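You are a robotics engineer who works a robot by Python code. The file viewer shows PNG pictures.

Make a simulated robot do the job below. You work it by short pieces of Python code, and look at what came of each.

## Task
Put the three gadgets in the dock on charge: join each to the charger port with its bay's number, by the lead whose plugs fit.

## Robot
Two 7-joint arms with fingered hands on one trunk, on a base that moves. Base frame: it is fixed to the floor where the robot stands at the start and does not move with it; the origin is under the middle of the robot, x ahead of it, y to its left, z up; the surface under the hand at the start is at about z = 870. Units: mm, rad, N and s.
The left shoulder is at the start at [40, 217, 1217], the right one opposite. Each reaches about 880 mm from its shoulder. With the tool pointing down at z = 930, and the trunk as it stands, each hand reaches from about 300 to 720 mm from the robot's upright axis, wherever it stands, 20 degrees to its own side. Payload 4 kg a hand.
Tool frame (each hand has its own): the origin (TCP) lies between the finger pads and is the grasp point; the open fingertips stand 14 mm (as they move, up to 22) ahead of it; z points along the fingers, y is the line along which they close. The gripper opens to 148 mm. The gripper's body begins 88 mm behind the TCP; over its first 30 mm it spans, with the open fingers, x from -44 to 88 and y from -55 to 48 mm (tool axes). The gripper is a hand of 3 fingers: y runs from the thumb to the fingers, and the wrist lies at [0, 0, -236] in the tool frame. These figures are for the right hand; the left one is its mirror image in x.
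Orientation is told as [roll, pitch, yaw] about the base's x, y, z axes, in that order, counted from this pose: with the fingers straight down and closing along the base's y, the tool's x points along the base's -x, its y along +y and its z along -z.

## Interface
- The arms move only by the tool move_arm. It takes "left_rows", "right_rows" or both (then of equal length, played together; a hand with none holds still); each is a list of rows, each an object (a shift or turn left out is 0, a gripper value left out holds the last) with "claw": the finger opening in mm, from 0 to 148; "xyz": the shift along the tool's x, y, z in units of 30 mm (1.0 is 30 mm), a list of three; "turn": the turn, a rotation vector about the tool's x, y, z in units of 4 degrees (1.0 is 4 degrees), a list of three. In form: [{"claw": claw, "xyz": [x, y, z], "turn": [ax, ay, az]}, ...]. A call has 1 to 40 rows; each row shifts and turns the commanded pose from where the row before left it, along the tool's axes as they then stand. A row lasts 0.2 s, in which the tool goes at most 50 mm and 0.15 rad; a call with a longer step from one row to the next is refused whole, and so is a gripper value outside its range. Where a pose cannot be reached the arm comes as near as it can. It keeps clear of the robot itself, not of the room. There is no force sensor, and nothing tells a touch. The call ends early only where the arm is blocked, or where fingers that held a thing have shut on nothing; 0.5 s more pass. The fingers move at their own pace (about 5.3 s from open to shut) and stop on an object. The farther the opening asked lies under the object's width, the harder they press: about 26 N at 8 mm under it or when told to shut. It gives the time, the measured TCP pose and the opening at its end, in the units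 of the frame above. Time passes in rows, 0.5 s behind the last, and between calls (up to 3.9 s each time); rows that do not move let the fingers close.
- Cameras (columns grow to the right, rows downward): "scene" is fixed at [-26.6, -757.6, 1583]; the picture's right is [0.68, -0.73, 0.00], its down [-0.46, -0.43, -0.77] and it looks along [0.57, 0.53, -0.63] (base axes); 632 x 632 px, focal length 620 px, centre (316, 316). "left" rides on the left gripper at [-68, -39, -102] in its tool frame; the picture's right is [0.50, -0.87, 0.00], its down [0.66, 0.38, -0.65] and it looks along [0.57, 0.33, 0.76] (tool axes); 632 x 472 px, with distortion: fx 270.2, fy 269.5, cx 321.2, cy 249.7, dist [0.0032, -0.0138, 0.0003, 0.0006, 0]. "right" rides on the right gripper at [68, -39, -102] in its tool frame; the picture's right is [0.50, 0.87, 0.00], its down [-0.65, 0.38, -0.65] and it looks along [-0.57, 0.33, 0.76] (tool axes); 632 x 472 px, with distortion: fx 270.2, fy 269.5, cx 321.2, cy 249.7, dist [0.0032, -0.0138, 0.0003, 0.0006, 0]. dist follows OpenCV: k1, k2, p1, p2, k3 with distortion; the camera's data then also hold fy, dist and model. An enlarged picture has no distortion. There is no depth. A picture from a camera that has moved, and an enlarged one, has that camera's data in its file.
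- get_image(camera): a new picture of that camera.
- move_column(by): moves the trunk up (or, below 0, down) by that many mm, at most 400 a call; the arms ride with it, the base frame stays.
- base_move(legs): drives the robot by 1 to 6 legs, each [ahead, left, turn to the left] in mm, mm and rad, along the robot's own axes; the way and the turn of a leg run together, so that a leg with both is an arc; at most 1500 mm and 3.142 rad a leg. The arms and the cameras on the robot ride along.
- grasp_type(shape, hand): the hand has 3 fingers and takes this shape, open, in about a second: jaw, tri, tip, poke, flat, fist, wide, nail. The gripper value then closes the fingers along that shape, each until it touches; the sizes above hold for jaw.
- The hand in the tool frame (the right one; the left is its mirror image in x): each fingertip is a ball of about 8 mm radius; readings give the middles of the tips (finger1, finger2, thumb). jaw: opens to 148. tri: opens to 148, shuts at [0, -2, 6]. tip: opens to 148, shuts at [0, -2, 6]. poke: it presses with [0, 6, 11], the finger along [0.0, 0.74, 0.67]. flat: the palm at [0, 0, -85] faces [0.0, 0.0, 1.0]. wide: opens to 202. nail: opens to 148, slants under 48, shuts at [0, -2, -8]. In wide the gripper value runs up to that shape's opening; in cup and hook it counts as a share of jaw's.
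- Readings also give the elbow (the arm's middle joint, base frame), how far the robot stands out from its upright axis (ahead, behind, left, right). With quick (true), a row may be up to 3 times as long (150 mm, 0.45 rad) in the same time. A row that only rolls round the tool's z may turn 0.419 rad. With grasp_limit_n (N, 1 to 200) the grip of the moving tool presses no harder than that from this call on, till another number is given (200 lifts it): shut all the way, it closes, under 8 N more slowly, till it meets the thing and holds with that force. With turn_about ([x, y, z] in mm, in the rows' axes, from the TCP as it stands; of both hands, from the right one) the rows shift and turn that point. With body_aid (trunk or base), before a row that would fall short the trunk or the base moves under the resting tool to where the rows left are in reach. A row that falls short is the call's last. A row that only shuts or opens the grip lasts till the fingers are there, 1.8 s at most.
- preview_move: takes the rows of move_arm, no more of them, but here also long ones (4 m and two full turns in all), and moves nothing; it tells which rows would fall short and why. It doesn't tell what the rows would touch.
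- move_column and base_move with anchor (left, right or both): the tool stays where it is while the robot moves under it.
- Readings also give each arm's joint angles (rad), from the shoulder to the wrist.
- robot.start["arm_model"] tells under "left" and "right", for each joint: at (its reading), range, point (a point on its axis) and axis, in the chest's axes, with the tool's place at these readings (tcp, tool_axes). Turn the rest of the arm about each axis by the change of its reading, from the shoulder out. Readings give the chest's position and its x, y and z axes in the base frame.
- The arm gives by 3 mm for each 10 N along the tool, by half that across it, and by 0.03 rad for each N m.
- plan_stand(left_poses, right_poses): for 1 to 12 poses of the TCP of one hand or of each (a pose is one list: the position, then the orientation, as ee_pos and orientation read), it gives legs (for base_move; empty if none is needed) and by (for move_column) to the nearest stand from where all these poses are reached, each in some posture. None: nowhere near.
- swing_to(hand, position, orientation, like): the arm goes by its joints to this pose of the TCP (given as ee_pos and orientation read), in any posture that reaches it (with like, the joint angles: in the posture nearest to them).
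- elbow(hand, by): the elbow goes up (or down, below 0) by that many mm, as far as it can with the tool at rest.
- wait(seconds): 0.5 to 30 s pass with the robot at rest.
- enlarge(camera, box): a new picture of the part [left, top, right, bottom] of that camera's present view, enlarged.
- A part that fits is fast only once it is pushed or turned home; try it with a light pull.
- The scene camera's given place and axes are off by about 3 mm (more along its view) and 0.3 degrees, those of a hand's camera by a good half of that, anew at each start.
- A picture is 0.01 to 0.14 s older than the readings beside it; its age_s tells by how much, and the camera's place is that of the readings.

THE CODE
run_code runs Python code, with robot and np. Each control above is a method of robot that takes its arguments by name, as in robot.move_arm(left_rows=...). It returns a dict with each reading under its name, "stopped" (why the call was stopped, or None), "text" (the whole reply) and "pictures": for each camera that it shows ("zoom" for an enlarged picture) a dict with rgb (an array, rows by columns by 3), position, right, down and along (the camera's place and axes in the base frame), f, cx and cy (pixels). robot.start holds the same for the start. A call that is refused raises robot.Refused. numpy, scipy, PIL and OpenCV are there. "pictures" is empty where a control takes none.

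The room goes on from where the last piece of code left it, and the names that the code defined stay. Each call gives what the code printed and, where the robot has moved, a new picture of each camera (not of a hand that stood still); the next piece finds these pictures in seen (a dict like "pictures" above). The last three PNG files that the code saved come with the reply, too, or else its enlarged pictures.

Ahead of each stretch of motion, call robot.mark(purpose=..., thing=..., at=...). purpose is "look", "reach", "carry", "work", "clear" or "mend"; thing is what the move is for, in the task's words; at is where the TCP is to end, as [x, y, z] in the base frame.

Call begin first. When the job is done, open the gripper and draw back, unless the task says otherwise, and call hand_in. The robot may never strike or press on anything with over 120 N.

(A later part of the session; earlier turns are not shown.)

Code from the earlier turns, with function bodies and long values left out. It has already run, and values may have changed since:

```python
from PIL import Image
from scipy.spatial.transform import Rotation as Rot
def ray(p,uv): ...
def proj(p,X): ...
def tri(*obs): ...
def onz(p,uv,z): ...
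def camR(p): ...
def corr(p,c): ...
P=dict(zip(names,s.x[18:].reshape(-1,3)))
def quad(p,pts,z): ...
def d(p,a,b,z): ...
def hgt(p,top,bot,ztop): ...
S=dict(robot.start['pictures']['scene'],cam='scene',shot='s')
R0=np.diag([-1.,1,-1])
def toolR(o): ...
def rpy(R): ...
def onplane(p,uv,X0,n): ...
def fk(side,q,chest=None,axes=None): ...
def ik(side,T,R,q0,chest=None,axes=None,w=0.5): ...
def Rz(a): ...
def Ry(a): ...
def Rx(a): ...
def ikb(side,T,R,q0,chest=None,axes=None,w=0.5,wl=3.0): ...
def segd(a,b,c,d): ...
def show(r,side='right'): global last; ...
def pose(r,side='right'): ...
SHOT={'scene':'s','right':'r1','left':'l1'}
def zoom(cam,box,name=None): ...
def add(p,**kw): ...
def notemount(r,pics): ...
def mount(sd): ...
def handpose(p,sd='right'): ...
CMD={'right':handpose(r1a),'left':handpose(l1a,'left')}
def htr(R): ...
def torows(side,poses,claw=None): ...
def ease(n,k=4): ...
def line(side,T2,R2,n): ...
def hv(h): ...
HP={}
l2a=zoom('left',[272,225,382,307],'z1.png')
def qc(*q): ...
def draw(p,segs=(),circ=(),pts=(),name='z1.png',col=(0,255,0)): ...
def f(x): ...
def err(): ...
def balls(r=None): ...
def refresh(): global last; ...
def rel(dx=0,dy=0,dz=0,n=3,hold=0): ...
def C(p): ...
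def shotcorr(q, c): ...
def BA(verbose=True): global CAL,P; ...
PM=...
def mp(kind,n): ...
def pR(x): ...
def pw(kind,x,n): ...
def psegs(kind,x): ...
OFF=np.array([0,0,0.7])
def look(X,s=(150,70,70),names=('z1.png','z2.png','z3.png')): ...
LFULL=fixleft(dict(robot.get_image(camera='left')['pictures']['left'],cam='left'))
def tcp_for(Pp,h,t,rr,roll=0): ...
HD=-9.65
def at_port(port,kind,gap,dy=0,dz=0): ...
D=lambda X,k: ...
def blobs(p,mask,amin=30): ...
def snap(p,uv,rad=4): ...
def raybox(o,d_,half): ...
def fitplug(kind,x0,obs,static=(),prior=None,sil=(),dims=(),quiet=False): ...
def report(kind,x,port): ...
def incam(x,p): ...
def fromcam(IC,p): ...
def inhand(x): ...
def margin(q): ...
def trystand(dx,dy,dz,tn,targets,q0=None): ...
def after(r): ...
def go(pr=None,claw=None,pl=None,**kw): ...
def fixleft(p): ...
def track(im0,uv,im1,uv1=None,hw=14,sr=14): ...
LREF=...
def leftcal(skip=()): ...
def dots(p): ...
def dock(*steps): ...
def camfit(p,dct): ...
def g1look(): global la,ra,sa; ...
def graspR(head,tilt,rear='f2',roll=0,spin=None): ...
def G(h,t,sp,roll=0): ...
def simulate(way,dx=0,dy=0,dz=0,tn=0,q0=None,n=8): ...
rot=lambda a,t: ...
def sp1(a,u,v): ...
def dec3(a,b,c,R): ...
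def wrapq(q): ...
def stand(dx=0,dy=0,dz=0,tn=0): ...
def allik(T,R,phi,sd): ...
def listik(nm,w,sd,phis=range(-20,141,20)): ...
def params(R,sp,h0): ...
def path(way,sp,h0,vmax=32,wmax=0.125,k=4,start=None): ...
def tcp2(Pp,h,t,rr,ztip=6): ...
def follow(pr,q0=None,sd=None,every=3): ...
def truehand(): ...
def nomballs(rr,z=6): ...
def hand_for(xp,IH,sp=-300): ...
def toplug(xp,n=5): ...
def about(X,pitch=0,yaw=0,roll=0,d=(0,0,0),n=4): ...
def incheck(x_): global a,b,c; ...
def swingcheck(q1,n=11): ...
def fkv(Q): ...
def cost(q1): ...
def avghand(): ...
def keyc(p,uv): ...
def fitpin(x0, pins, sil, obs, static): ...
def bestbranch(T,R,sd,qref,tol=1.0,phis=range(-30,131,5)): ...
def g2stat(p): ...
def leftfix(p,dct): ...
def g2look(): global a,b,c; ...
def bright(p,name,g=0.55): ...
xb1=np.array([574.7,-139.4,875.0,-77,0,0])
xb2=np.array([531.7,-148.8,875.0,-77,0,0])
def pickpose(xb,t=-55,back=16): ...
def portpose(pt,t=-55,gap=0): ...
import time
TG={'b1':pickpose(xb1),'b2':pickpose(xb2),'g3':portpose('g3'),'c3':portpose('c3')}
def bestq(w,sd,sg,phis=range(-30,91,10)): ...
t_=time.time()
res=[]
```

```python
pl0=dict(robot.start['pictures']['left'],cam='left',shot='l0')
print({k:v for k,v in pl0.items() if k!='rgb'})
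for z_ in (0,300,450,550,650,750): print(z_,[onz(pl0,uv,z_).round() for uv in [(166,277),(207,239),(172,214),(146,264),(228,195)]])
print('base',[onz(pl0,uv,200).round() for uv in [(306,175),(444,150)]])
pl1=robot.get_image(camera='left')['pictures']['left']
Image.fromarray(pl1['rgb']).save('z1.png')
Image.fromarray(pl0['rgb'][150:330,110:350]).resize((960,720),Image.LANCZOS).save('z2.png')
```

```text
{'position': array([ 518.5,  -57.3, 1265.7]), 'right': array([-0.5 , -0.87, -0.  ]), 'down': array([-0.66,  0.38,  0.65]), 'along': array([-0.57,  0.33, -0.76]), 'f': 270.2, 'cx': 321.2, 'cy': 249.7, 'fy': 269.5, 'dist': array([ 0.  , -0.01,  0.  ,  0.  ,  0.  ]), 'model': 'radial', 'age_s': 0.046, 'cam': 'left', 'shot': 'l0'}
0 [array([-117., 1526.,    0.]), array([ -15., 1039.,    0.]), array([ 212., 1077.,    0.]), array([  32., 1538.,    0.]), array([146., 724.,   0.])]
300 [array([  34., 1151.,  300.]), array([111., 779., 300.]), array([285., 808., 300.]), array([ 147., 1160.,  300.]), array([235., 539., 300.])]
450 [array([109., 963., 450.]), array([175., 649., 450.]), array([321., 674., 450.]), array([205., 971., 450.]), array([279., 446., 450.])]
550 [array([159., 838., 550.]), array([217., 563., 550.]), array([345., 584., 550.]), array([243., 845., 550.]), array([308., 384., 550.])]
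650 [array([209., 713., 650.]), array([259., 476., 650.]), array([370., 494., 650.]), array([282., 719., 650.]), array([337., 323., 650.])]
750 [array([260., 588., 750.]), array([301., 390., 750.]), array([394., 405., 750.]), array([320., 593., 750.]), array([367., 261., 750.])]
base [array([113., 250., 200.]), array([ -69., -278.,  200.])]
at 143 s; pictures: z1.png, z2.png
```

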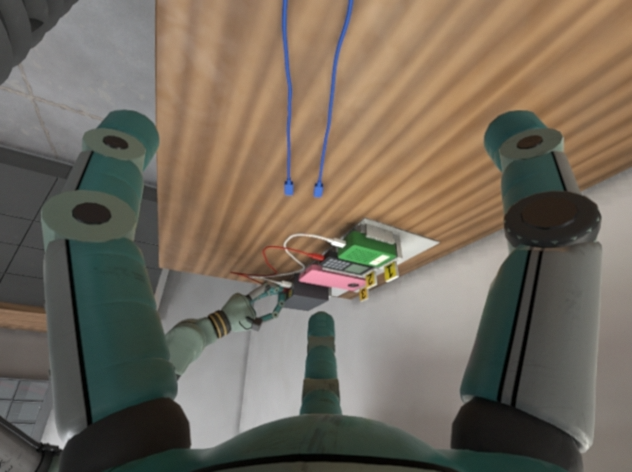

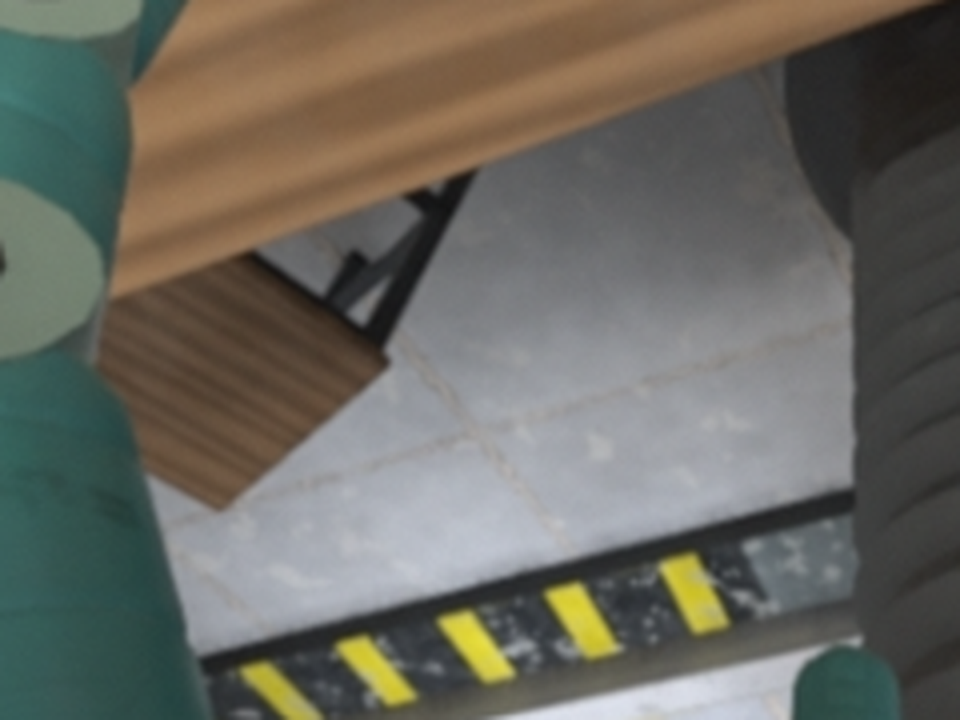

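```python
print('kerb',[onz(pl0,uv,0).round() for uv in [(160,315),(322,273)]])
def lst(nm,w,sd,sg=-1):
    print(nm)
    for ph in range(-30,91,10):
        for q,El in allik(w[:3],G(*w[3:6]),np.radians(ph),sd):
            if q[1]>1.6 and q[0]<1.3 and np.sign(q[5])==sg and margin(q).min()>0: print('  ',ph,q,El.round(),round(margin(q).min(),2))
for (df,dl,dz,tn) in [(-60,200,0,0.22),(-70,140,0,0.35)]:
    d_=hv(HD)*df+hv(HD+90)*dl;sd=stand(d_[0],d_[1],dz,tn);print('==',df,dl,dz,tn,d_)
    for k in TG: lst(k,TG[k],sd)
```

```text
kerb [array([-387., 1925.,    0.]), array([-612.,  587.,    0.])]
== -60 200 0 0.22 [-25.63 207.23   0.  ]
b1
   20 [-0.85  2.47 -0.1   1.94  1.86 -1.49 -1.97] [ 437.  -22. 1274.] 0.09
   30 [-0.84  2.35  0.02  1.94  1.87 -1.69 -1.92] [ 436.  -60. 1256.] 0.22
   40 [-0.86  2.22  0.15  1.94  1.9  -1.9  -1.86] [ 432.  -94. 1233.] 0.3
   50 [-0.91  2.1   0.32  1.94  1.94 -2.12 -1.79] [ 428. -124. 1204.] 0.24
   60 [-1.02  1.99  0.54  1.94  2.02 -2.37 -1.69] [ 422. -149. 1170.] 0.13
b2
   20 [-0.79  2.46 -0.15  2.11  1.8  -1.51 -1.82] [ 429.  -33. 1283.] 0.11
   30 [-0.77  2.33 -0.05  2.11  1.84 -1.72 -1.78] [ 427.  -74. 1265.] 0.24
   40 [-0.78  2.2   0.07  2.11  1.89 -1.94 -1.72] [ 422. -110. 1240.] 0.37
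   50 [-0.81  2.07  0.22  2.11  1.97 -2.18 -1.64] [ 416. -142. 1209.] 0.34
   60 [-0.91  1.94  0.42  2.11  2.08 -2.45 -1.53] [ 409. -168. 1174.] 0.24
   70 [-1.15  1.83  0.76  2.11  2.3  -2.82 -1.3 ] [ 400. -187. 1134.] 0.01
g3
   -30 [-0.7   2.18 -1.36  1.57 -0.71 -1.2  -0.89] [ 393. -154. 1245.] 0.39
   -20 [-0.51  2.16 -1.38  1.57 -0.82 -1.06 -1.02] [ 369. -175. 1259.] 0.41
   -10 [-0.32  2.14 -1.4   1.57 -0.92 -0.91 -1.14] [ 342. -196. 1269.] 0.43
   0 [-0.12  2.12 -1.43  1.57 -1.01 -0.75 -1.27] [ 315. -217. 1272.] 0.44
   10 [ 0.08  2.11 -1.47  1.57 -1.09 -0.6  -1.39] [ 286. -238. 1269.] 0.46
   20 [ 0.29  2.1  -1.52  1.57 -1.15 -0.45 -1.53] [ 259. -257. 1260.] 0.46
   30 [ 0.51  2.1  -1.56  1.57 -1.17 -0.3  -1.7 ] [ 232. -275. 1245.] 0.47
   40 [ 0.72  2.1  -1.61  1.57 -1.03 -0.15 -2.03] [ 208. -291. 1226.] 0.47
   50 [ 0.93  2.11 -1.65  1.57  0.32 -0.07  2.75] [ 186. -303. 1201.] 0.25
   60 [ 1.14  2.12 -1.69  1.57  1.2  -0.19  1.83] [ 168. -313. 1173.] 0.45
c3
   -30 [-0.19  1.75 -1.91  0.72 -1.13 -1.19 -0.37] [ 313. -263. 1146.] 0.66
   -20 [ 0.07  1.77 -2.    0.72 -1.31 -1.1  -0.4 ] [ 301. -269. 1153.] 0.57
   -10 [ 0.29  1.79 -2.05  0.72 -1.51 -1.02 -0.41] [ 289. -276. 1156.] 0.51
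   0 [ 0.49  1.82 -2.08  0.72 -1.71 -0.94 -0.41] [ 276. -282. 1158.] 0.49
   10 [ 0.67  1.85 -2.09  0.72 -1.92 -0.87 -0.39] [ 263. -288. 1156.] 0.48
   20 [ 0.83  1.87 -2.08  0.72 -2.15 -0.81 -0.34] [ 250. -294. 1153.] 0.49
   30 [ 0.98  1.9  -2.05  0.72 -2.39 -0.76 -0.27] [ 238. -299. 1147.] 0.47
   40 [ 1.13  1.92 -2.02  0.72 -2.65 -0.72 -0.17] [ 227. -304. 1139.] 0.21
== -70 140 0 0.35 [-45.54 149.75   0.  ]
b1
   10 [-0.86  2.56 -0.24  1.93  1.94 -1.32 -2.01] [ 439.   11. 1283.] 0.0
   20 [-0.83  2.44 -0.13  1.93  1.94 -1.52 -1.94] [ 442.  -29. 1273.] 0.12
   30 [-0.81  2.32 -0.02  1.93  1.96 -1.72 -1.87] [ 444.  -67. 1256.] 0.25
   40 [-0.82  2.19  0.11  1.93  1.99 -1.93 -1.8 ] [ 444. -102. 1232.] 0.33
   50 [-0.87  2.07  0.27  1.93  2.03 -2.16 -1.71] [ 442. -132. 1203.] 0.28
   60 [-0.97  1.96  0.49  1.93  2.12 -2.42 -1.6 ] [ 439. -156. 1170.] 0.18
b2
   10 [-0.81  2.56 -0.27  2.1   1.86 -1.32 -1.85] [ 433.    5. 1294.] 0.0
   20 [-0.78  2.44 -0.18  2.1   1.89 -1.53 -1.8 ] [ 436.  -38. 1283.] 0.13
   30 [-0.75  2.31 -0.08  2.1   1.93 -1.74 -1.73] [ 437.  -79. 1264.] 0.26
   40 [-0.75  2.17  0.03  2.1   1.98 -1.97 -1.66] [ 436. -115. 1240.] 0.39
   50 [-0.77  2.04  0.17  2.1   2.06 -2.21 -1.56] [ 433. -147. 1209.] 0.38
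   60 [-0.86  1.92  0.37  2.1   2.19 -2.5  -1.42] [ 429. -174. 1174.] 0.29
g3
   -30 [-0.6   2.17 -1.48  1.71 -0.63 -1.23 -0.97] [ 403. -166. 1257.] 0.39
   -20 [-0.4   2.17 -1.52  1.71 -0.72 -1.08 -1.11] [ 378. -190. 1273.] 0.4
   -10 [-0.19  2.16 -1.55  1.71 -0.79 -0.93 -1.26] [ 351. -214. 1283.] 0.4
   0 [ 0.01  2.16 -1.59  1.71 -0.85 -0.78 -1.41] [ 322. -238. 1286.] 0.4
   10 [ 0.22  2.17 -1.63  1.71 -0.88 -0.63 -1.58] [ 293. -262. 1283.] 0.4
   20 [ 0.42  2.18 -1.66  1.71 -0.86 -0.48 -1.79] [ 264. -284. 1274.] 0.39
   30 [ 0.62  2.19 -1.69  1.71 -0.75 -0.35 -2.08] [ 236. -304. 1258.] 0.38
   40 [ 0.81  2.2  -1.72  1.71 -0.42 -0.24 -2.57] [ 210. -322. 1237.] 0.36
   50 [ 1.    2.22 -1.74  1.71  0.22 -0.21  2.95] [ 188. -337. 1210.] 0.05
   60 [ 1.18  2.24 -1.75  1.71  0.76 -0.29  2.34] [ 168. -348. 1180.] 0.32
c3
   -30 [-0.    1.85 -2.12  1.02 -1.01 -1.2  -0.57] [ 337. -275. 1185.] 0.45
   -20 [ 0.21  1.89 -2.16  1.02 -1.18 -1.08 -0.62] [ 319. -285. 1195.] 0.41
   -10 [ 0.39  1.94 -2.17  1.02 -1.36 -0.97 -0.66] [ 300. -296. 1201.] 0.39
   0 [ 0.55  1.98 -2.16  1.02 -1.55 -0.85 -0.68] [ 281. -306. 1203.] 0.4
   10 [ 0.7   2.02 -2.14  1.02 -1.76 -0.75 -0.66] [ 261. -316. 1201.] 0.42
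   20 [ 0.84  2.06 -2.11  1.02 -2.   -0.65 -0.61] [ 241. -325. 1195.] 0.46
   30 [ 0.97  2.1  -2.07  1.02 -2.28 -0.56 -0.51] [ 223. -334. 1186.] 0.47
   40 [ 1.1   2.13 -2.02  1.02 -2.6  -0.5  -0.34] [ 206. -341. 1173.] 0.26
at 143 s; pictures: none, as the robot has not moved
```

```python
T,R=CMD['right'];pp=params(R,-300,-10);print(pp)
w1=np.r_[T+Rz(HD)@[-14,0,14],pp];w2=np.r_[500,-470,1010,-18,-55,-300,0]
pr=[(T,R)]+path([w1,w2],-300,-10,vmax=24)
print(len(pr),[ (p_[0]-T).round(1) for p_ in pr[:5]])
robot.mark(purpose='clear',thing='red plug in charger port 2',at=w2[:3].tolist())
r=go(pr,[24]*len(pr),grasp_limit_n=5)
leftcal(skip=('lab1','lab2','lab3','c3'))
a,b,c=look(P['c2']-hv(HD)*10,s=(150,80,40))
```

```text
[ -10.26  -55.   -300.      0.1 ]
10 [array([0., 0., 0.]), array([-4.1,  0.4,  3.9]), array([-11.8,   1.9,  11.9]), array([-22.9,   5.3,  24. ]), array([-37. ,  12. ,  40.1])]
stopped None t 145.9
  ee_pos [500.1, -466.8, 1011.7]
  orientation [0.615, 0.785, -2.664]
  opening 24.2
  fingertips [[17.0, 10.1, 6.4], [-16.7, 10.4, 5.6], [-0.3, -20.0, 6.4]]
  joint angles [0.023, 2.566, -1.044, 2.386, 2.649, 0.71, 0.609]
  elbow [191.0, -395.5, 1400.4]
 cmd [ 500. -470. 1010.] [ 53.68 -24.18 -51.04] cam-based [ 499.11 -467.26 1011.34] [ 53.89 -24.09 -50.87] err [-0.89  2.74  1.34]
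leftcal ['g3', 's2', 's3', 'wall'] [-0.05  0.23 -0.1  -0.11  0.2  -0.16] 0.1
at 146 s; pictures: scene, right, z1.png, z2.png, z3.png
```

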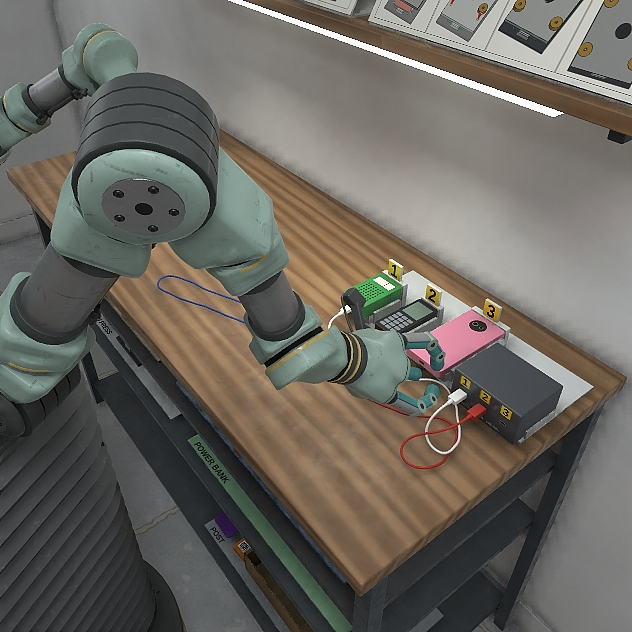

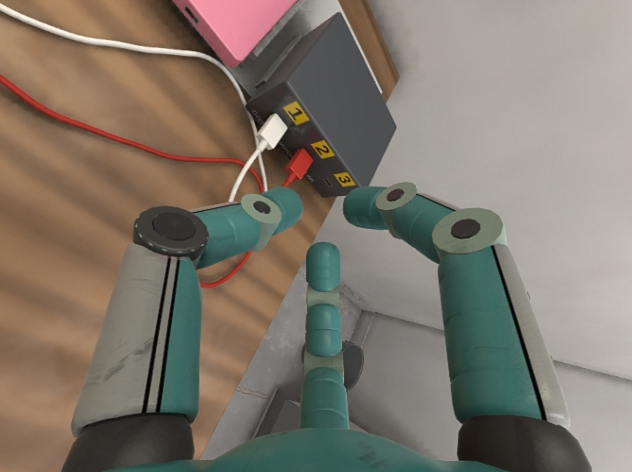

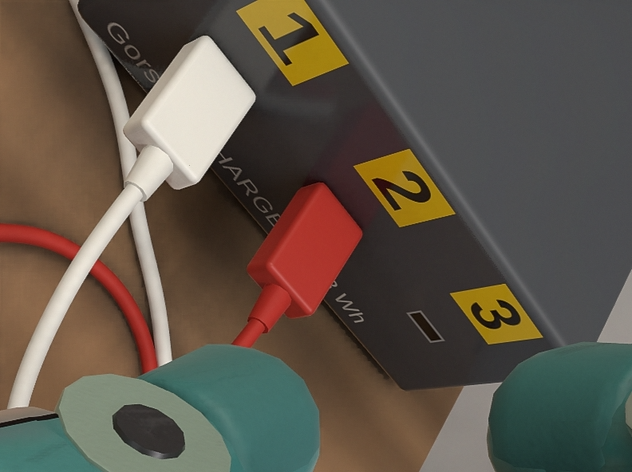

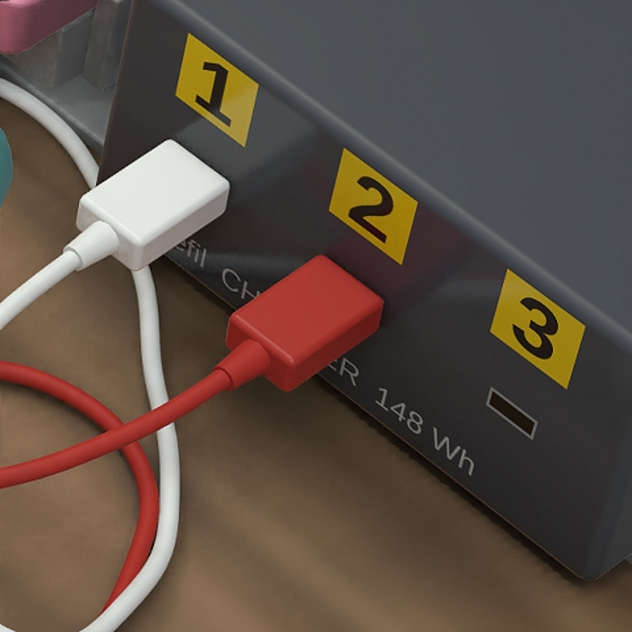

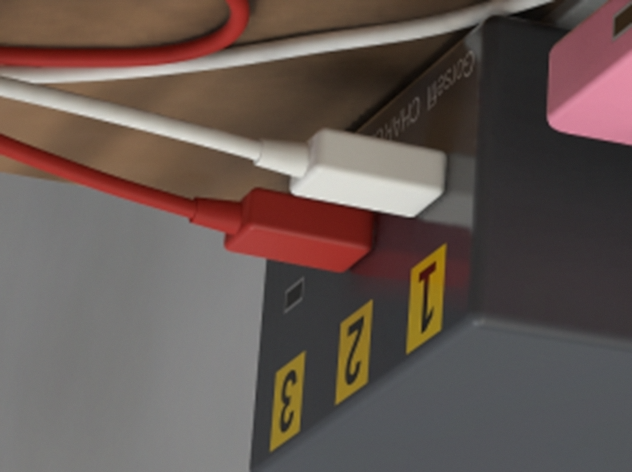

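```python
ag,bg,cg=look(P['g3'],s=(110,50,50))
for p_,n in ((ag,'z1.png'),(bg,'z2.png')): draw(p_,pts=[P['g3'+k] for k in ('bl','br','tr','tl')],name=n)
u,v=proj(C(LFULL),(xb1[:3]+xb2[:3])/2+[0,12,0]);lb=fixleft(zoom('left',[u-32,v-24,u+32,v+24]))
draw(lb,psegs('C',xb1)+psegs('C',xb2),name='z3.png')
```

```text
at 146 s; pictures: z1.png, z2.png, z3.png
```

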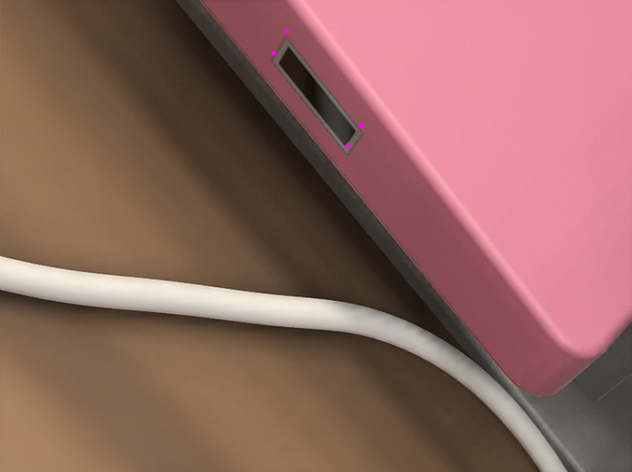

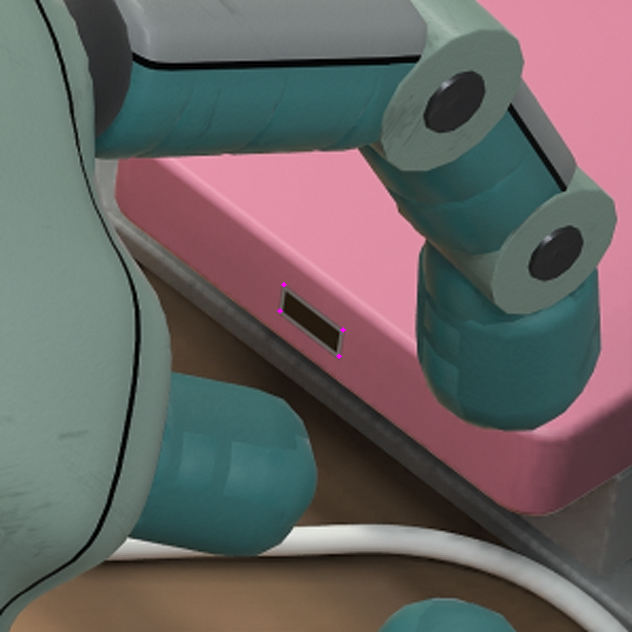

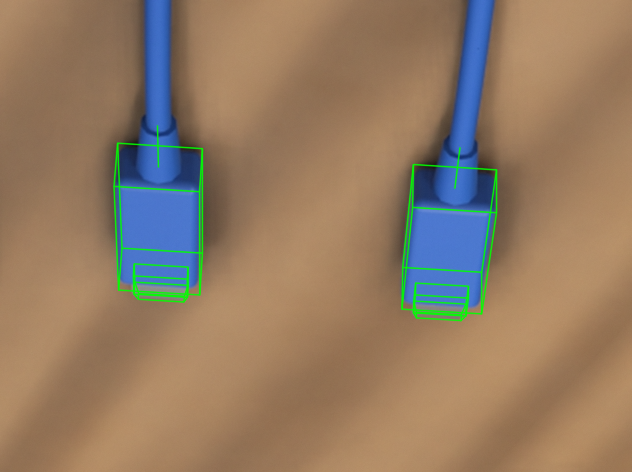

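```python
d_=hv(HD)*-50+hv(HD+90)*160;tn=0.27;sd=stand(d_[0],d_[1],0,tn)
for k in TG: lst(k,TG[k],sd)
wh=pickpose(xb2)+[0,0,45,0,0,0];lst('hover',wh,sd)
qa=np.array(last['right_joint angles']);qb=bestq(wh,sd,-1)[2]
for s_ in np.linspace(0,1,11):
    T_,R_,pts_=fk('right',qa+(qb-qa)*s_,sd[0],sd[1].T);print(round(s_,1),T_.round(),R_[:,2],pts_[3].round(),pts_[5].round())
print('left',fk('left',last['left_joint angles'],sd[0],sd[1].T)[0])
print(robot.plan_stand(right_poses=[list(w[:3])+list(Rot.from_matrix(G(*w[3:6])@R0.T).as_euler('xyz')) for w in TG.values()])['text'])
```

```text
b1
   20 [-0.85  2.5  -0.08  1.97  1.93 -1.52 -1.91] [ 451.  -29. 1276.] 0.07
   30 [-0.85  2.37  0.04  1.97  1.95 -1.72 -1.84] [ 453.  -68. 1258.] 0.19
   40 [-0.87  2.25  0.18  1.97  1.98 -1.94 -1.77] [ 452. -103. 1234.] 0.28
   50 [-0.93  2.12  0.34  1.97  2.04 -2.18 -1.68] [ 450. -133. 1205.] 0.23
   60 [-1.04  2.01  0.56  1.97  2.14 -2.44 -1.55] [ 447. -158. 1171.] 0.11
b2
   20 [-0.81  2.49 -0.12  2.14  1.88 -1.53 -1.76] [ 445.  -38. 1284.] 0.08
   30 [-0.8   2.36 -0.01  2.14  1.92 -1.75 -1.7 ] [ 446.  -79. 1266.] 0.21
   40 [-0.81  2.22  0.11  2.14  1.98 -1.98 -1.62] [ 445. -116. 1241.] 0.34
   50 [-0.85  2.09  0.26  2.14  2.07 -2.22 -1.52] [ 441. -149. 1210.] 0.3
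   60 [-0.96  1.97  0.47  2.14  2.21 -2.52 -1.37] [ 436. -175. 1174.] 0.2
g3
   -30 [-0.66  2.22 -1.4   1.73 -0.63 -1.25 -0.97] [ 410. -168. 1258.] 0.35
   -20 [-0.47  2.2  -1.43  1.73 -0.72 -1.1  -1.12] [ 384. -191. 1275.] 0.37
   -10 [-0.27  2.18 -1.46  1.73 -0.8  -0.95 -1.26] [ 356. -214. 1284.] 0.38
   0 [-0.07  2.17 -1.49  1.73 -0.86 -0.79 -1.41] [ 326. -238. 1288.] 0.39
   10 [ 0.13  2.16 -1.53  1.73 -0.89 -0.64 -1.58] [ 296. -262. 1285.] 0.4
   20 [ 0.34  2.16 -1.57  1.73 -0.88 -0.49 -1.78] [ 266. -283. 1275.] 0.4
   30 [ 0.55  2.16 -1.61  1.73 -0.78 -0.35 -2.06] [ 238. -303. 1259.] 0.4
   40 [ 0.75  2.17 -1.65  1.73 -0.47 -0.24 -2.53] [ 212. -321. 1238.] 0.4
   50 [ 0.95  2.18 -1.68  1.73  0.18 -0.2   2.97] [ 188. -335. 1211.] 0.03
   60 [ 1.15  2.2  -1.71  1.73  0.76 -0.28  2.32] [ 169. -345. 1180.] 0.37
c3
   -30 [-0.21  1.87 -1.9   1.04 -1.   -1.22 -0.58] [ 343. -275. 1187.] 0.67
   -20 [ 0.02  1.89 -1.96  1.04 -1.18 -1.1  -0.63] [ 325. -285. 1196.] 0.6
   -10 [ 0.23  1.92 -2.    1.04 -1.35 -0.98 -0.67] [ 305. -295. 1202.] 0.57
   0 [ 0.41  1.96 -2.02  1.04 -1.54 -0.87 -0.69] [ 285. -305. 1204.] 0.55
   10 [ 0.59  1.99 -2.02  1.04 -1.75 -0.76 -0.68] [ 265. -315. 1202.] 0.55
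   20 [ 0.75  2.02 -2.01  1.04 -1.99 -0.66 -0.62] [ 245. -324. 1197.] 0.54
   30 [ 0.9   2.05 -1.99  1.04 -2.27 -0.57 -0.52] [ 226. -332. 1187.] 0.51
   40 [ 1.05  2.08 -1.96  1.04 -2.59 -0.51 -0.36] [ 209. -340. 1174.] 0.27
hover
   20 [-0.66  2.53 -0.17  2.17  1.94 -1.53 -1.86] [ 420.  -42. 1323.] 0.03
   30 [-0.64  2.4  -0.07  2.17  1.99 -1.75 -1.78] [ 423.  -83. 1304.] 0.17
   40 [-0.64  2.27  0.04  2.17  2.06 -1.99 -1.69] [ 425. -120. 1278.] 0.3
   50 [-0.66  2.13  0.17  2.17  2.16 -2.24 -1.58] [ 425. -152. 1246.] 0.34
   60 [-0.73  2.    0.34  2.17  2.32 -2.55 -1.4 ] [ 424. -179. 1209.] 0.31
0.0 [ 580. -149. 1015.] [ 0.82 -0.03 -0.57] [ 264. -163. 1400.] [ 387. -142. 1150.]
0.1 [559. -81. 964.] [ 0.64  0.16 -0.75] [ 288. -158. 1390.] [ 407. -119. 1140.]
0.2 [519. -34. 922.] [ 0.4   0.26 -0.88] [ 311. -155. 1378.] [ 424.  -96. 1129.]
0.3 [472. -11. 893.] [ 0.15  0.26 -0.95] [ 332. -151. 1364.] [ 438.  -73. 1118.]
0.4 [431. -11. 875.] [-0.08  0.17 -0.98] [ 352. -148. 1349.] [ 449.  -50. 1107.]
0.5 [402. -28. 868.] [-0.24  0.   -0.97] [ 369. -147. 1334.] [ 459.  -28. 1097.]
0.6 [393. -55. 869.] [-0.31 -0.2  -0.93] [ 384. -146. 1317.] [ 466.   -7. 1088.]
0.7 [405. -85. 876.] [-0.28 -0.41 -0.87] [ 398. -146. 1299.] [ 471.   12. 1081.]
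0.8 [ 434. -110.  889.] [-0.18 -0.59 -0.79] [ 409. -147. 1282.] [ 476.   29. 1075.]
0.9 [ 477. -127.  908.] [-0.01 -0.72 -0.69] [ 418. -149. 1264.] [ 480.   44. 1071.]
1.0 [ 528. -132.  934.] [ 0.18 -0.8  -0.57] [ 425. -152. 1246.] [ 484.   56. 1069.]
left [ 447.18  377.57 1077.77]
legs: [[0.0, 75.0, 0.0]]
by: 0.0
at 146 s; pictures: scene
```

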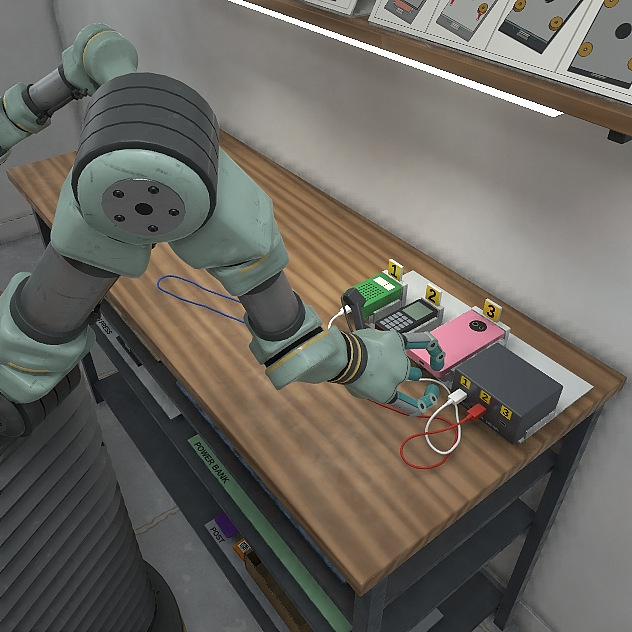

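```python
wc=np.array([500,-470,1010,-18,-55,-300.]);lst('here',wc,sd,1)
qa=[q for q,El in allik(wc[:3],G(*wc[3:]),np.radians(20),sd) if q[1]>1.6 and q[0]<1.3 and q[5]>0][0]
for s_ in np.linspace(0,1,11):
    T_,R_,pts_=fk('right',qa+(qb-qa)*s_,sd[0],sd[1].T);print(round(s_,1),T_.round(),params(R_,-300,-30),pts_[3].round(),pts_[5].round(),(qa+(qb-qa)*s_)[4:])
```

```text
here
   -30 [-0.29  2.29 -1.9   1.75  1.56  1.29  1.63] [ 342. -195. 1321.] 0.27
   -20 [-0.13  2.33 -1.89  1.75  1.55  1.12  1.63] [ 310. -208. 1338.] 0.23
   -10 [ 0.03  2.37 -1.87  1.75  1.55  0.95  1.63] [ 275. -222. 1348.] 0.2
   0 [ 0.18  2.4  -1.85  1.75  1.54  0.78  1.64] [ 240. -238. 1351.] 0.16
   10 [ 0.34  2.43 -1.82  1.75  1.52  0.6   1.65] [ 205. -253. 1348.] 0.13
   20 [ 0.48  2.46 -1.78  1.75  1.5   0.43  1.67] [ 172. -269. 1338.] 0.11
   30 [ 0.63  2.48 -1.74  1.75  1.45  0.26  1.72] [ 140. -285. 1322.] 0.09
   40 [ 0.77  2.5  -1.7   1.75  1.2   0.09  1.96] [ 112. -299. 1300.] 0.07
   50 [ 0.92  2.51 -1.66  1.75 -1.27  0.09 -1.94] [  88. -313. 1273.] 0.06
   60 [ 1.06  2.52 -1.61  1.75 -1.58  0.26 -1.8 ] [  69. -324. 1242.] 0.05
   70 [ 1.2   2.52 -1.56  1.75 -1.72  0.44 -1.85] [  55. -333. 1207.] 0.05
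0.0 [ 500. -470. 1010.] [ -18.    -54.99 -300.     -0.01] [ 172. -269. 1338.] [ 316. -410. 1145.] [1.5  0.43 1.67]
0.1 [ 532. -426.  987.] [   1.28  -41.92 -300.    -20.46] [ 206. -256. 1345.] [ 373. -368. 1152.] [1.57 0.16 1.35]
0.2 [ 550. -380.  962.] [  30.78  -19.73 -300.    -32.02] [ 239. -241. 1348.] [ 421. -319. 1151.] [ 1.63 -0.1   1.02]
0.3 [ 555. -335.  939.] [  65.62    5.53 -300.    -29.3 ] [ 271. -227. 1346.] [ 460. -267. 1143.] [ 1.7  -0.37  0.7 ]
0.4 [ 550. -293.  919.] [  95.19   21.51 -300.    -14.36] [ 301. -212. 1340.] [ 488. -212. 1132.] [ 1.76 -0.64  0.37]
0.5 [ 539. -257.  907.] [ 120.21   25.66 -300.      5.83] [ 329. -199. 1330.] [ 506. -158. 1118.] [ 1.83 -0.9   0.05]
0.6 [ 526. -226.  901.] [ 147.49   18.35 -300.     25.27] [ 354. -186. 1317.] [ 515. -105. 1103.] [ 1.89 -1.17 -0.28]
0.7 [ 516. -200.  903.] [-176.47   -1.97 -300.     37.31] [ 376. -175. 1302.] [ 515.  -57. 1090.] [ 1.96 -1.44 -0.6 ]
0.8 [ 512. -177.  910.] [-135.52  -28.6  -300.     35.08] [ 396. -165. 1285.] [ 509.  -13. 1079.] [ 2.03 -1.71 -0.93]
0.9 [ 516. -156.  921.] [-102.39  -46.86 -300.     20.28] [ 412. -158. 1266.] [ 498.   24. 1072.] [ 2.09 -1.97 -1.25]
1.0 [ 528. -132.  934.] [ -77.  -55. -300.   -0.] [ 425. -152. 1246.] [ 484.   56. 1069.] [ 2.16 -2.24 -1.58]
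at 146 s; pictures: none, as the robot has not moved
```

```python
th=tn;V=np.array([[np.sin(th),-(1-np.cos(th))],[1-np.cos(th),np.sin(th)]])/th
al=np.linalg.solve(V,(Rz(np.degrees(-0.353))@d_)[:2]);print(al)
wh=pickpose(xb2)+[0,0,90,0,0,0]
robot.mark(purpose='reach',thing='nearer plug of the blue lead',at=wh[:3].round(1).tolist())
r=after(robot.base_move(legs=[[float(al[0]),float(al[1]),float(th)]],anchor='right'))
print(r['text'])
```

```text
[ 58.21 157.74]
stopped None t 150.2
  ee_pos [498.7, -467.0, 1010.7]
  orientation [0.615, 0.788, -2.667]
  opening 24.2
  fingertips [[17.0, 10.1, 6.4], [-16.7, 10.4, 5.6], [-0.3, -20.0, 6.4]]
  joint angles [0.874, 2.52, -1.66, 1.759, 2.332, -0.061, 0.845]
  elbow [87.0, -305.5, 1283.5]
 cmd [ 500. -470. 1010.] [ 53.68 -24.18 -51.04] cam-based [ 498.44 -467.07 1011.95] [ 53.8  -24.27 -50.84] err [-1.56  2.93  1.95]
clock: 150.2
left_ee_pos: [450.1, 378.1, 1074.7]
left_orientation: [0.199, 0.328, 2.713]
left_opening: 147.6
left_shape: jaw
left_fingertips: [[-71.1, 40.9, 6.8], [71.7, 40.5, 6.1], [-0.1, -81.9, 5.8]]
left_joint angles: [1.674, 0.023, -1.054, 1.223, -2.253, 2.154, 0.997]
left_elbow: [179.8, 559.5, 1159.3]
right_ee_pos: [498.7, -467.0, 1010.7]
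right_orientation: [0.615, 0.788, -2.667]
right_opening: 24.2
right_shape: jaw
right_fingertips: [[17.0, 10.1, 6.4], [-16.7, 10.4, 5.6], [-0.3, -20.0, 6.4]]
right_joint angles: [0.874, 2.52, -1.66, 1.759, 2.332, -0.061, 0.845]
right_elbow: [87.0, -305.5, 1283.5]
trunk travel left (down, up): [-277.0, 229.0]
robot x, y, heading: [-30.0, 165.4, 0.621]
stands out: [600.0, 276.0, 281.0, 849.0]
chest position: [-28.5, 165.2, 1106.1]
chest axes: [[0.8134, 0.5817, -0.0025], [-0.5817, 0.8134, 0.0024], [0.0034, -0.0005, 1.0]]
at 150 s; pictures: scene, left
```

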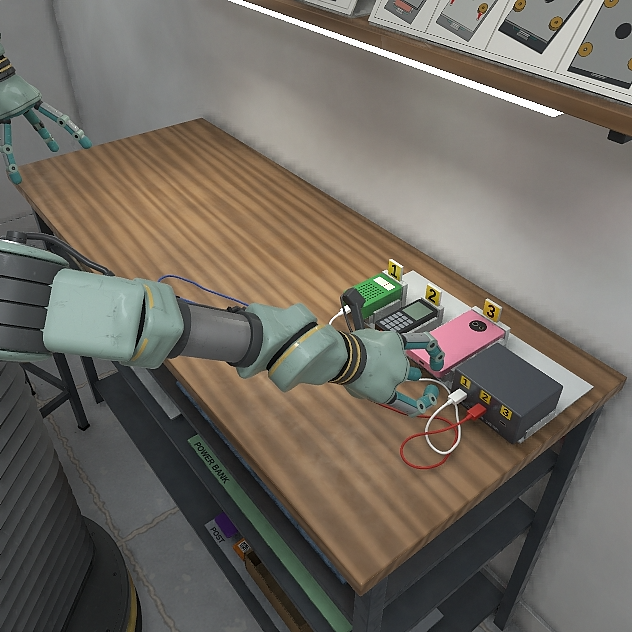

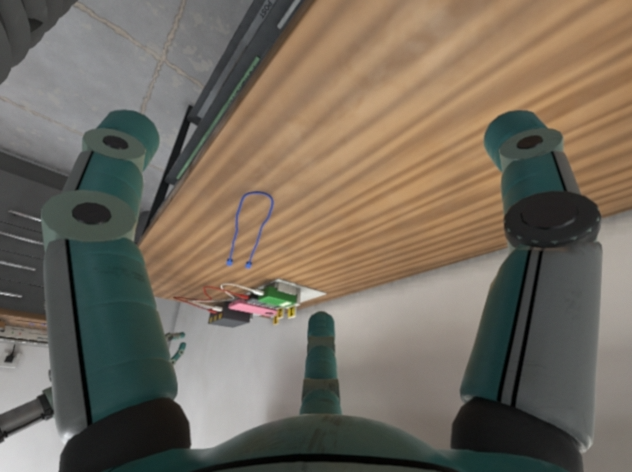

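```python
CMD['left']=pose(last,'left');sd=stand()
qa=np.array(last['right_joint angles'])
for hz in (70,90):
    wh=pickpose(xb2)+[0,0,hz,0,0,0];o=bestq(wh,sd,-1,phis=[40,45]);qb=o[2];print(hz,o)
    for s_ in np.linspace(0,1,11):
        T_,R_,pts_=fk('right',qa+(qb-qa)*s_,sd[0],sd[1].T);print(round(s_,1),T_.round(),R_[:,2],'cam',(T_+R_@[68,-39,-102]).round(),pts_[3].round(),pts_[5].round())
LFULL=dict(robot.get_image(camera='left')['pictures']['left'],cam='left',shot='LN')
u,v=proj(C(LFULL),P['g3']);LBOX=[u-62,v-45,u+58,v+45]
ln=zoom('left',LBOX);ln['shot']='LN'
draw(ln,pts=[P[k] for k in ('g3','c3','lab1','lab2','lab3')]+[X for uv,X in LREF.values()],name='z1.png')
print({k:(v[0],v[1],proj(C(ln),v[1])) for k,v in LREF.items()})
Image.fromarray(l2a['rgb']).save('z2.png')
```

```text
70 (np.float64(0.3371778155461307), 45, array([-0.56,  2.23,  0.07,  2.17,  2.15, -2.12, -1.69]))
0.0 [ 494. -468. 1014.] [ 0.78 -0.25 -0.57] cam [ 456. -385. 1105.] [  87. -308. 1284.] [ 310. -409. 1149.]
0.1 [ 522. -402. 1017.] [ 0.7  -0.14 -0.7 ] cam [ 470. -312. 1093.] [ 121. -293. 1311.] [ 357. -370. 1182.]
0.2 [ 534. -340. 1009.] [ 0.57 -0.08 -0.82] cam [ 462. -258. 1076.] [ 157. -276. 1332.] [ 400. -322. 1202.]
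0.3 [ 533. -289.  996.] [ 0.4  -0.08 -0.91] cam [ 442. -226. 1062.] [ 194. -258. 1346.] [ 438. -270. 1211.]
0.4 [ 524. -248.  982.] [ 0.23 -0.14 -0.96] cam [ 427. -214. 1059.] [ 231. -238. 1354.] [ 468. -215. 1208.]
0.5 [ 511. -219.  970.] [ 0.09 -0.25 -0.96] cam [ 426. -212. 1066.] [ 267. -218. 1355.] [ 490. -160. 1197.]
0.6 [ 501. -199.  963.] [-0.01 -0.39 -0.92] cam [ 444. -208. 1078.] [ 301. -199. 1350.] [ 504. -108. 1180.]
0.7 [ 497. -184.  960.] [-0.05 -0.53 -0.85] cam [ 478. -192. 1087.] [ 333. -181. 1339.] [ 509.  -59. 1159.]
0.8 [ 500. -170.  959.] [-0.03 -0.66 -0.75] cam [ 519. -161. 1086.] [ 363. -164. 1324.] [ 506.  -15. 1136.]
0.9 [ 511. -153.  959.] [ 0.06 -0.75 -0.66] cam [ 556. -114. 1073.] [ 388. -150. 1304.] [ 498.   24. 1114.]
1.0 [ 528. -132.  959.] [ 0.18 -0.8  -0.57] cam [ 580.  -58. 1050.] [ 411. -139. 1281.] [ 484.   56. 1094.]
90 (np.float64(0.31444377530392664), 45, array([-0.5 ,  2.25,  0.05,  2.17,  2.18, -2.12, -1.73]))
0.0 [ 494. -468. 1014.] [ 0.78 -0.25 -0.57] cam [ 456. -385. 1105.] [  87. -308. 1284.] [ 310. -409. 1149.]
0.1 [ 521. -402. 1018.] [ 0.7  -0.14 -0.7 ] cam [ 469. -313. 1094.] [ 119. -294. 1310.] [ 355. -370. 1182.]
0.2 [ 533. -341. 1011.] [ 0.58 -0.07 -0.81] cam [ 460. -259. 1077.] [ 153. -277. 1331.] [ 397. -324. 1203.]
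0.3 [ 532. -290. 1000.] [ 0.41 -0.07 -0.91] cam [ 441. -227. 1065.] [ 188. -259. 1346.] [ 434. -273. 1213.]
0.4 [ 522. -249.  987.] [ 0.25 -0.13 -0.96] cam [ 425. -215. 1064.] [ 224. -241. 1354.] [ 464. -219. 1214.]
0.5 [ 510. -220.  978.] [ 0.1  -0.23 -0.97] cam [ 423. -213. 1073.] [ 258. -221. 1357.] [ 486. -165. 1206.]
0.6 [ 500. -199.  973.] [-0.   -0.37 -0.93] cam [ 441. -210. 1087.] [ 291. -202. 1354.] [ 500. -112. 1191.]
0.7 [ 495. -184.  971.] [-0.04 -0.52 -0.86] cam [ 476. -195. 1098.] [ 323. -184. 1346.] [ 506.  -62. 1173.]
0.8 [ 499. -170.  973.] [-0.02 -0.65 -0.76] cam [ 517. -163. 1100.] [ 352. -167. 1333.] [ 504.  -17. 1153.]
0.9 [ 510. -154.  976.] [ 0.06 -0.75 -0.66] cam [ 555. -115. 1091.] [ 378. -153. 1316.] [ 497.   22. 1133.]
1.0 [ 528. -132.  979.] [ 0.18 -0.8  -0.57] cam [ 580.  -58. 1070.] [ 401. -140. 1295.] [ 484.   56. 1114.]
{'c2': (array([ 75.96, 370.79]), array([ 601.57, -512.57,  902.41]), array([234.66, 276.37])), 'c3': (array([ 47.58, 393.36]), array([ 595.18, -550.12,  902.41]), array([210.43, 286.66])), 'lab1': (array([104.78, 394.82]), array([ 608.36, -475.25,  924.93]), array([254.69, 300.52])), 'lab2': (array([ 73.81, 417.76]), array([ 602.05, -512.7 ,  925.  ]), array([229.17, 310.65])), 'lab3': (array([ 44.4 , 439.34]), array([ 595.34, -550.3 ,  925.3 ]), array([204.23, 320.58])), 'g3': (array([188.47, 275.78]), array([ 622.35, -388.35,  900.3 ]), array([324.69, 234.57])), 's2': (array([562., 312.]), array([ 750.09, -314.91,  927.  ]), array([565.67, 282.75])), 's3': (array([522., 398.]), array([ 789.07, -428.21,  922.  ]), array([545.04, 318.19])), 'wall': (array([540.,  62.]), array([ 675.67, -181.31,  905.  ]), array([551.54, 166.14]))}
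at 150 s; pictures: z1.png, z2.png
```

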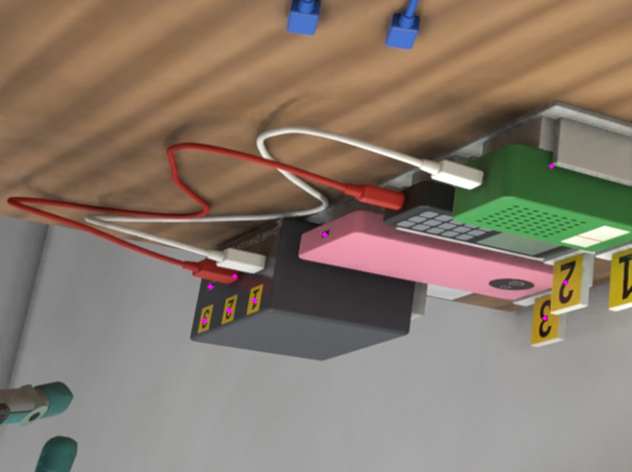

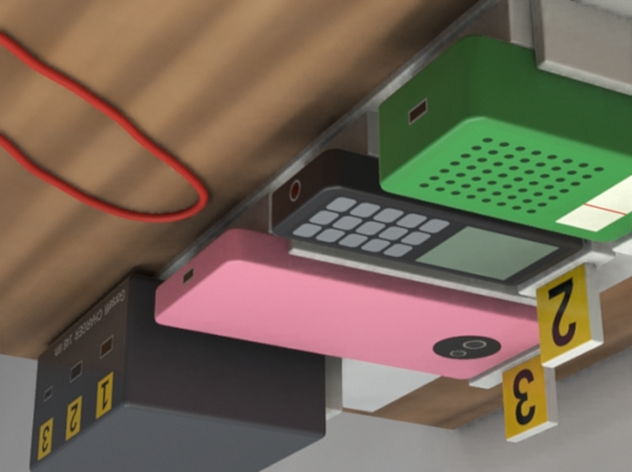

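```python
wh=pickpose(xb2)+[0,0,48,0,0,0];qb=bestq(wh,sd,-1,phis=[40])[2];print(qb)
print([fk('right',qa+(qb-qa)*s_,sd[0],sd[1].T)[0].round() for s_ in np.linspace(0.4,1,7)])
Rh=G(*wh[3:6]);ori=Rot.from_matrix(Rh@R0.T).as_euler('xyz');assert np.abs(toolR(ori)-Rh).max()<1e-6
robot.mark(purpose='reach',thing='nearer plug of the blue lead',at=wh[:3].round(1).tolist())
r=robot.swing_to(hand='right',position=wh[:3].tolist(),orientation=ori.tolist(),like=qb.tolist())
CMD['right']=(wh[:3].copy(),Rh);r=after(r)
```

```text
[-0.63  2.27  0.04  2.16  2.06 -1.99 -1.71]
[array([ 528., -257.,  984.]), array([ 518., -228.,  971.]), array([ 509., -206.,  961.]), array([ 505., -189.,  953.]), array([ 507., -173.,  948.]), array([ 515., -155.,  943.]), array([ 528., -132.,  937.])]
stopped None t 154.0
  ee_pos [527.4, -131.7, 938.4]
  orientation [0.626, 0.787, 2.596]
  opening 24.3
  fingertips [[17.0, 10.1, 6.4], [-16.7, 10.4, 5.6], [-0.3, -20.0, 6.4]]
  joint angles [-0.613, 2.309, -0.007, 2.19, 2.042, -1.925, -1.717]
  elbow [418.3, -111.6, 1291.4]
 cmd [ 527.93 -132.47  936.9 ] [ -5.32 -24.18 -51.04] cam-based [ 527.39 -132.29  937.74] [ -4.87 -24.12 -51.45] err [-0.54  0.18  0.84]
at 154 s; pictures: scene, right
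```

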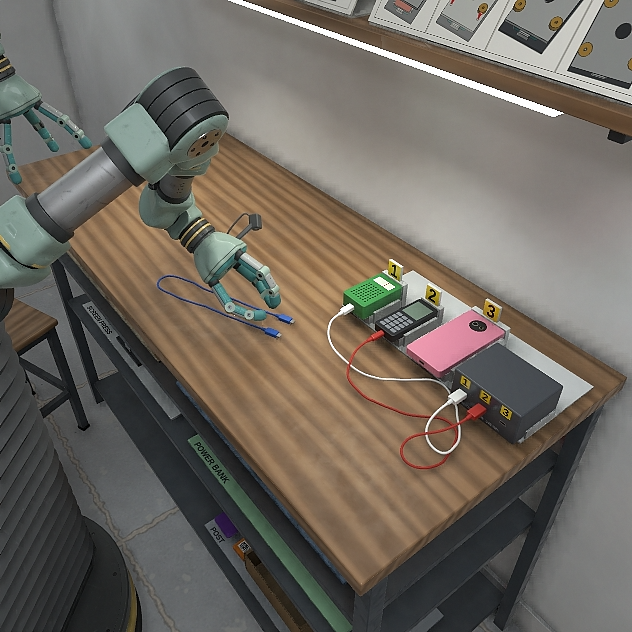

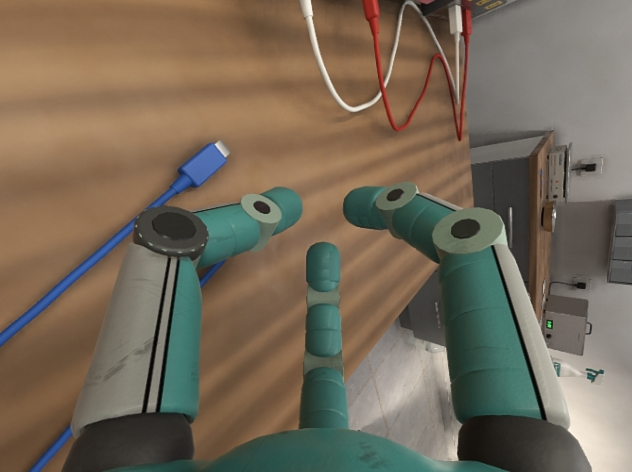

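```python
def look2(X,s=(150,70),names=('z1.png','z2.png')):
    out=[]
    for cam,w,nm in zip(('right','scene'),s,names):
        base={'right':dict(HP['pic'],cam='right',shot=SHOT['right']),'scene':S}[cam]
        u,v=proj(C(base),X);H_=base['rgb'].shape[0];hh=w*H_/632
        u=np.clip(u,w/2,632-w/2);v=np.clip(v,hh/2,H_-hh/2)
        out.append(zoom(cam,[u-w/2,v-hh/2,u+w/2,v+hh/2],nm))
    return out
a,b=look2(pw('C',xb1,[-12,0,0]),s=(100,36))
_,b2=look2(pw('C',xb2,[-12,0,0]),s=(100,36),names=(None,'z3.png'))
for n in ['b1','b2','f1','f2','rel']: print(n,[proj(C(p_),pw('C',x_,n)).round() for p_,x_ in ((a,xb1),(b,xb1),(b2,xb2),(lb,xb1),(lb,xb2))])
```

```text
b1 [array([450., 192.]), array([394., 365.]), array([387., 362.]), array([415., 295.]), array([133., 276.])]
b2 [array([383., 112.]), array([433., 324.]), array([428., 319.]), array([468., 298.]), array([187., 279.])]
f1 [array([487., 146.]), array([446., 384.]), array([440., 383.]), array([416., 318.]), array([138., 299.])]
f2 [array([433.,  77.]), array([479., 349.]), array([475., 345.]), array([461., 321.]), array([184., 302.])]
rel [array([144., 396.]), array([167., 261.]), array([157., 252.]), array([460., 147.]), array([158., 125.])]
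at 154 s; pictures: z1.png, z2.png, z3.png
```

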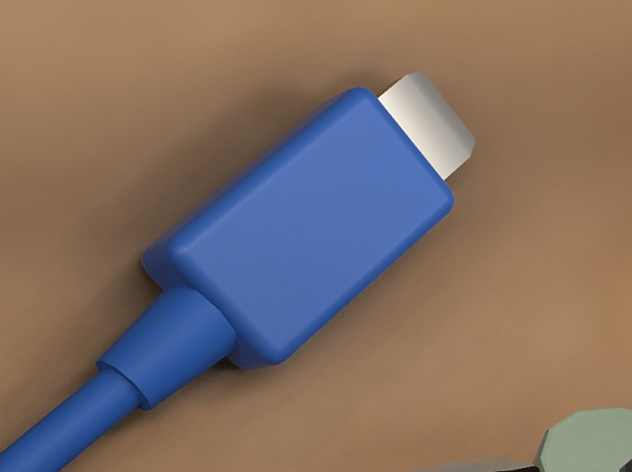

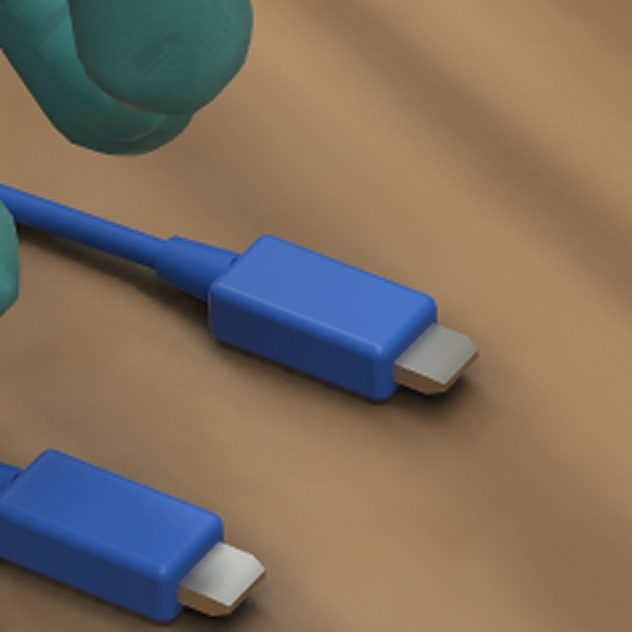

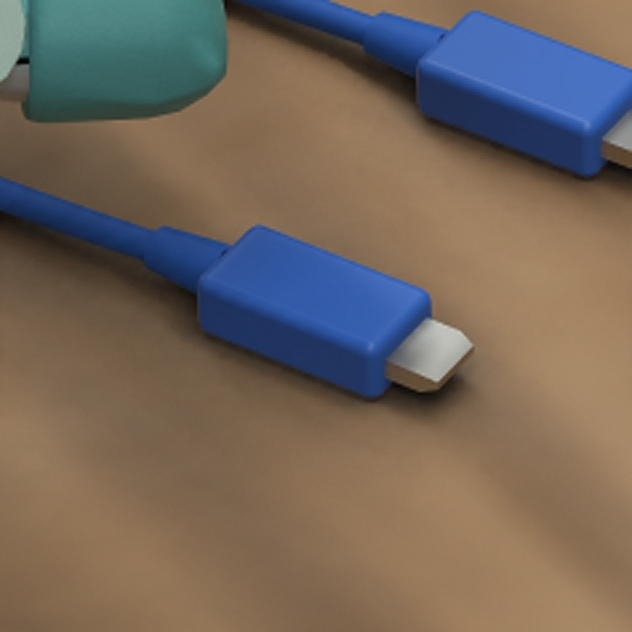

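```python
PM['C2']=dict(PM['C'])
xb1=fitplug('C2',xb1,[(a,{'f1':(475.5,140),'f2':(422,71),'rel':(123,388)}),(b,{'b1':(394,363),'b2':(434,321),'f1':(445,384),'f2':(480,350),'rel':(165,257)})],
 sil=[(a,[(180,222),(250,166),(320,111),(390,112),(430,163),(430,231),(370,285),(310,339),(155,281),(260,368),(340,97)]),(b,[(300,247),(400,282),(240,352),(340,389),(209,305),(250,248),(437,311)]),(lb,[(410,220),(405,280),(494,220),(485,280),(430,305)])],
 prior=np.array([2,2,2,3,1,1.]),dims=('L','W','H','r','tl'))
xb2=fitplug('C2',xb2,[(b2,{'b1':(386,359),'b2':(428,317),'f1':(439,382),'f2':(475,346),'rel':(154,247)})],
 sil=[(b2,[(290,236),(390,275),(230,345),(330,385),(198,300),(243,238),(431,306)]),(lb,[(116,200),(119,270),(202,200),(201,270),(160,288)])],prior=np.array([2,2,2,3,1,1.]))
print(truehand()[0]-CMD['right'][0],params(truehand()[1],-300,-77))
T,R=truehand()
tips=[T+R@(np.array(t)+OFF) for t in last['right_fingertips']]
print([pR(xb2).T@(t-xb2[:3]) for t in tips],OFF)
a_,b_=look2(T,s=(260,90))
draw(a_,psegs('C2',xb2),[(t,8) for t in tips],name='z1.png')
draw(b_,psegs('C2',xb2),[(t,8) for t in tips],name='z2.png')
```

```text
plug [ 574.5  -139.31  875.09  -78.03   -0.4     0.49] sd [0.06 0.1  0.09 0.16 0.33 0.61] cost 34.0 {'L': np.float64(24.03), 'W': np.float64(12.26), 'H': np.float64(7.96), 'r': np.float64(1.33), 'tl': np.float64(6.58)}
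 res [ 1.1  1.1  1.1  0.5 -0.  -0.7 -1.2  0.8 -1.2  1.3 -0.5  0.4 -0.9 -0.3  1.   0.6  2.3  1.8 -5.2 -0.5  0.3 -0.3  0.4  1.  -0.2 -0.7  0.3  0.9  0.6
  1.8 -1.2  0.5  0.1  0.7  0.4  0.1 -1.3 -0.9 -1.6] shot [-1.7 -0.7  1.1 -0.2  0.1  0.5]
plug [ 531.56 -148.68  875.1   -77.45    0.5    -0.2 ] sd [0.07 0.07 0.09 0.33 0.41 0.76] cost 9.5 {}
 res [-0.6  1.2 -0.8  0.8 -0.3  0.5 -0.6  0.   0.7  0.3  0.5  0.6 -0.5 -0.7 -0.2 -1.1  0.3  0.7  1.5 -0.2 -0.9 -2.8] shot []
[-1.54 -0.23  1.53] [ -76.66  -55.35 -300.     -0.19]
[array([-0.3 , -1.81, 75.55]), array([-17.02, -19.15,  51.97]), array([-17.39,  15.37,  50.7 ])] [0.  0.  0.7]
at 154 s; pictures: z1.png, z2.png
```

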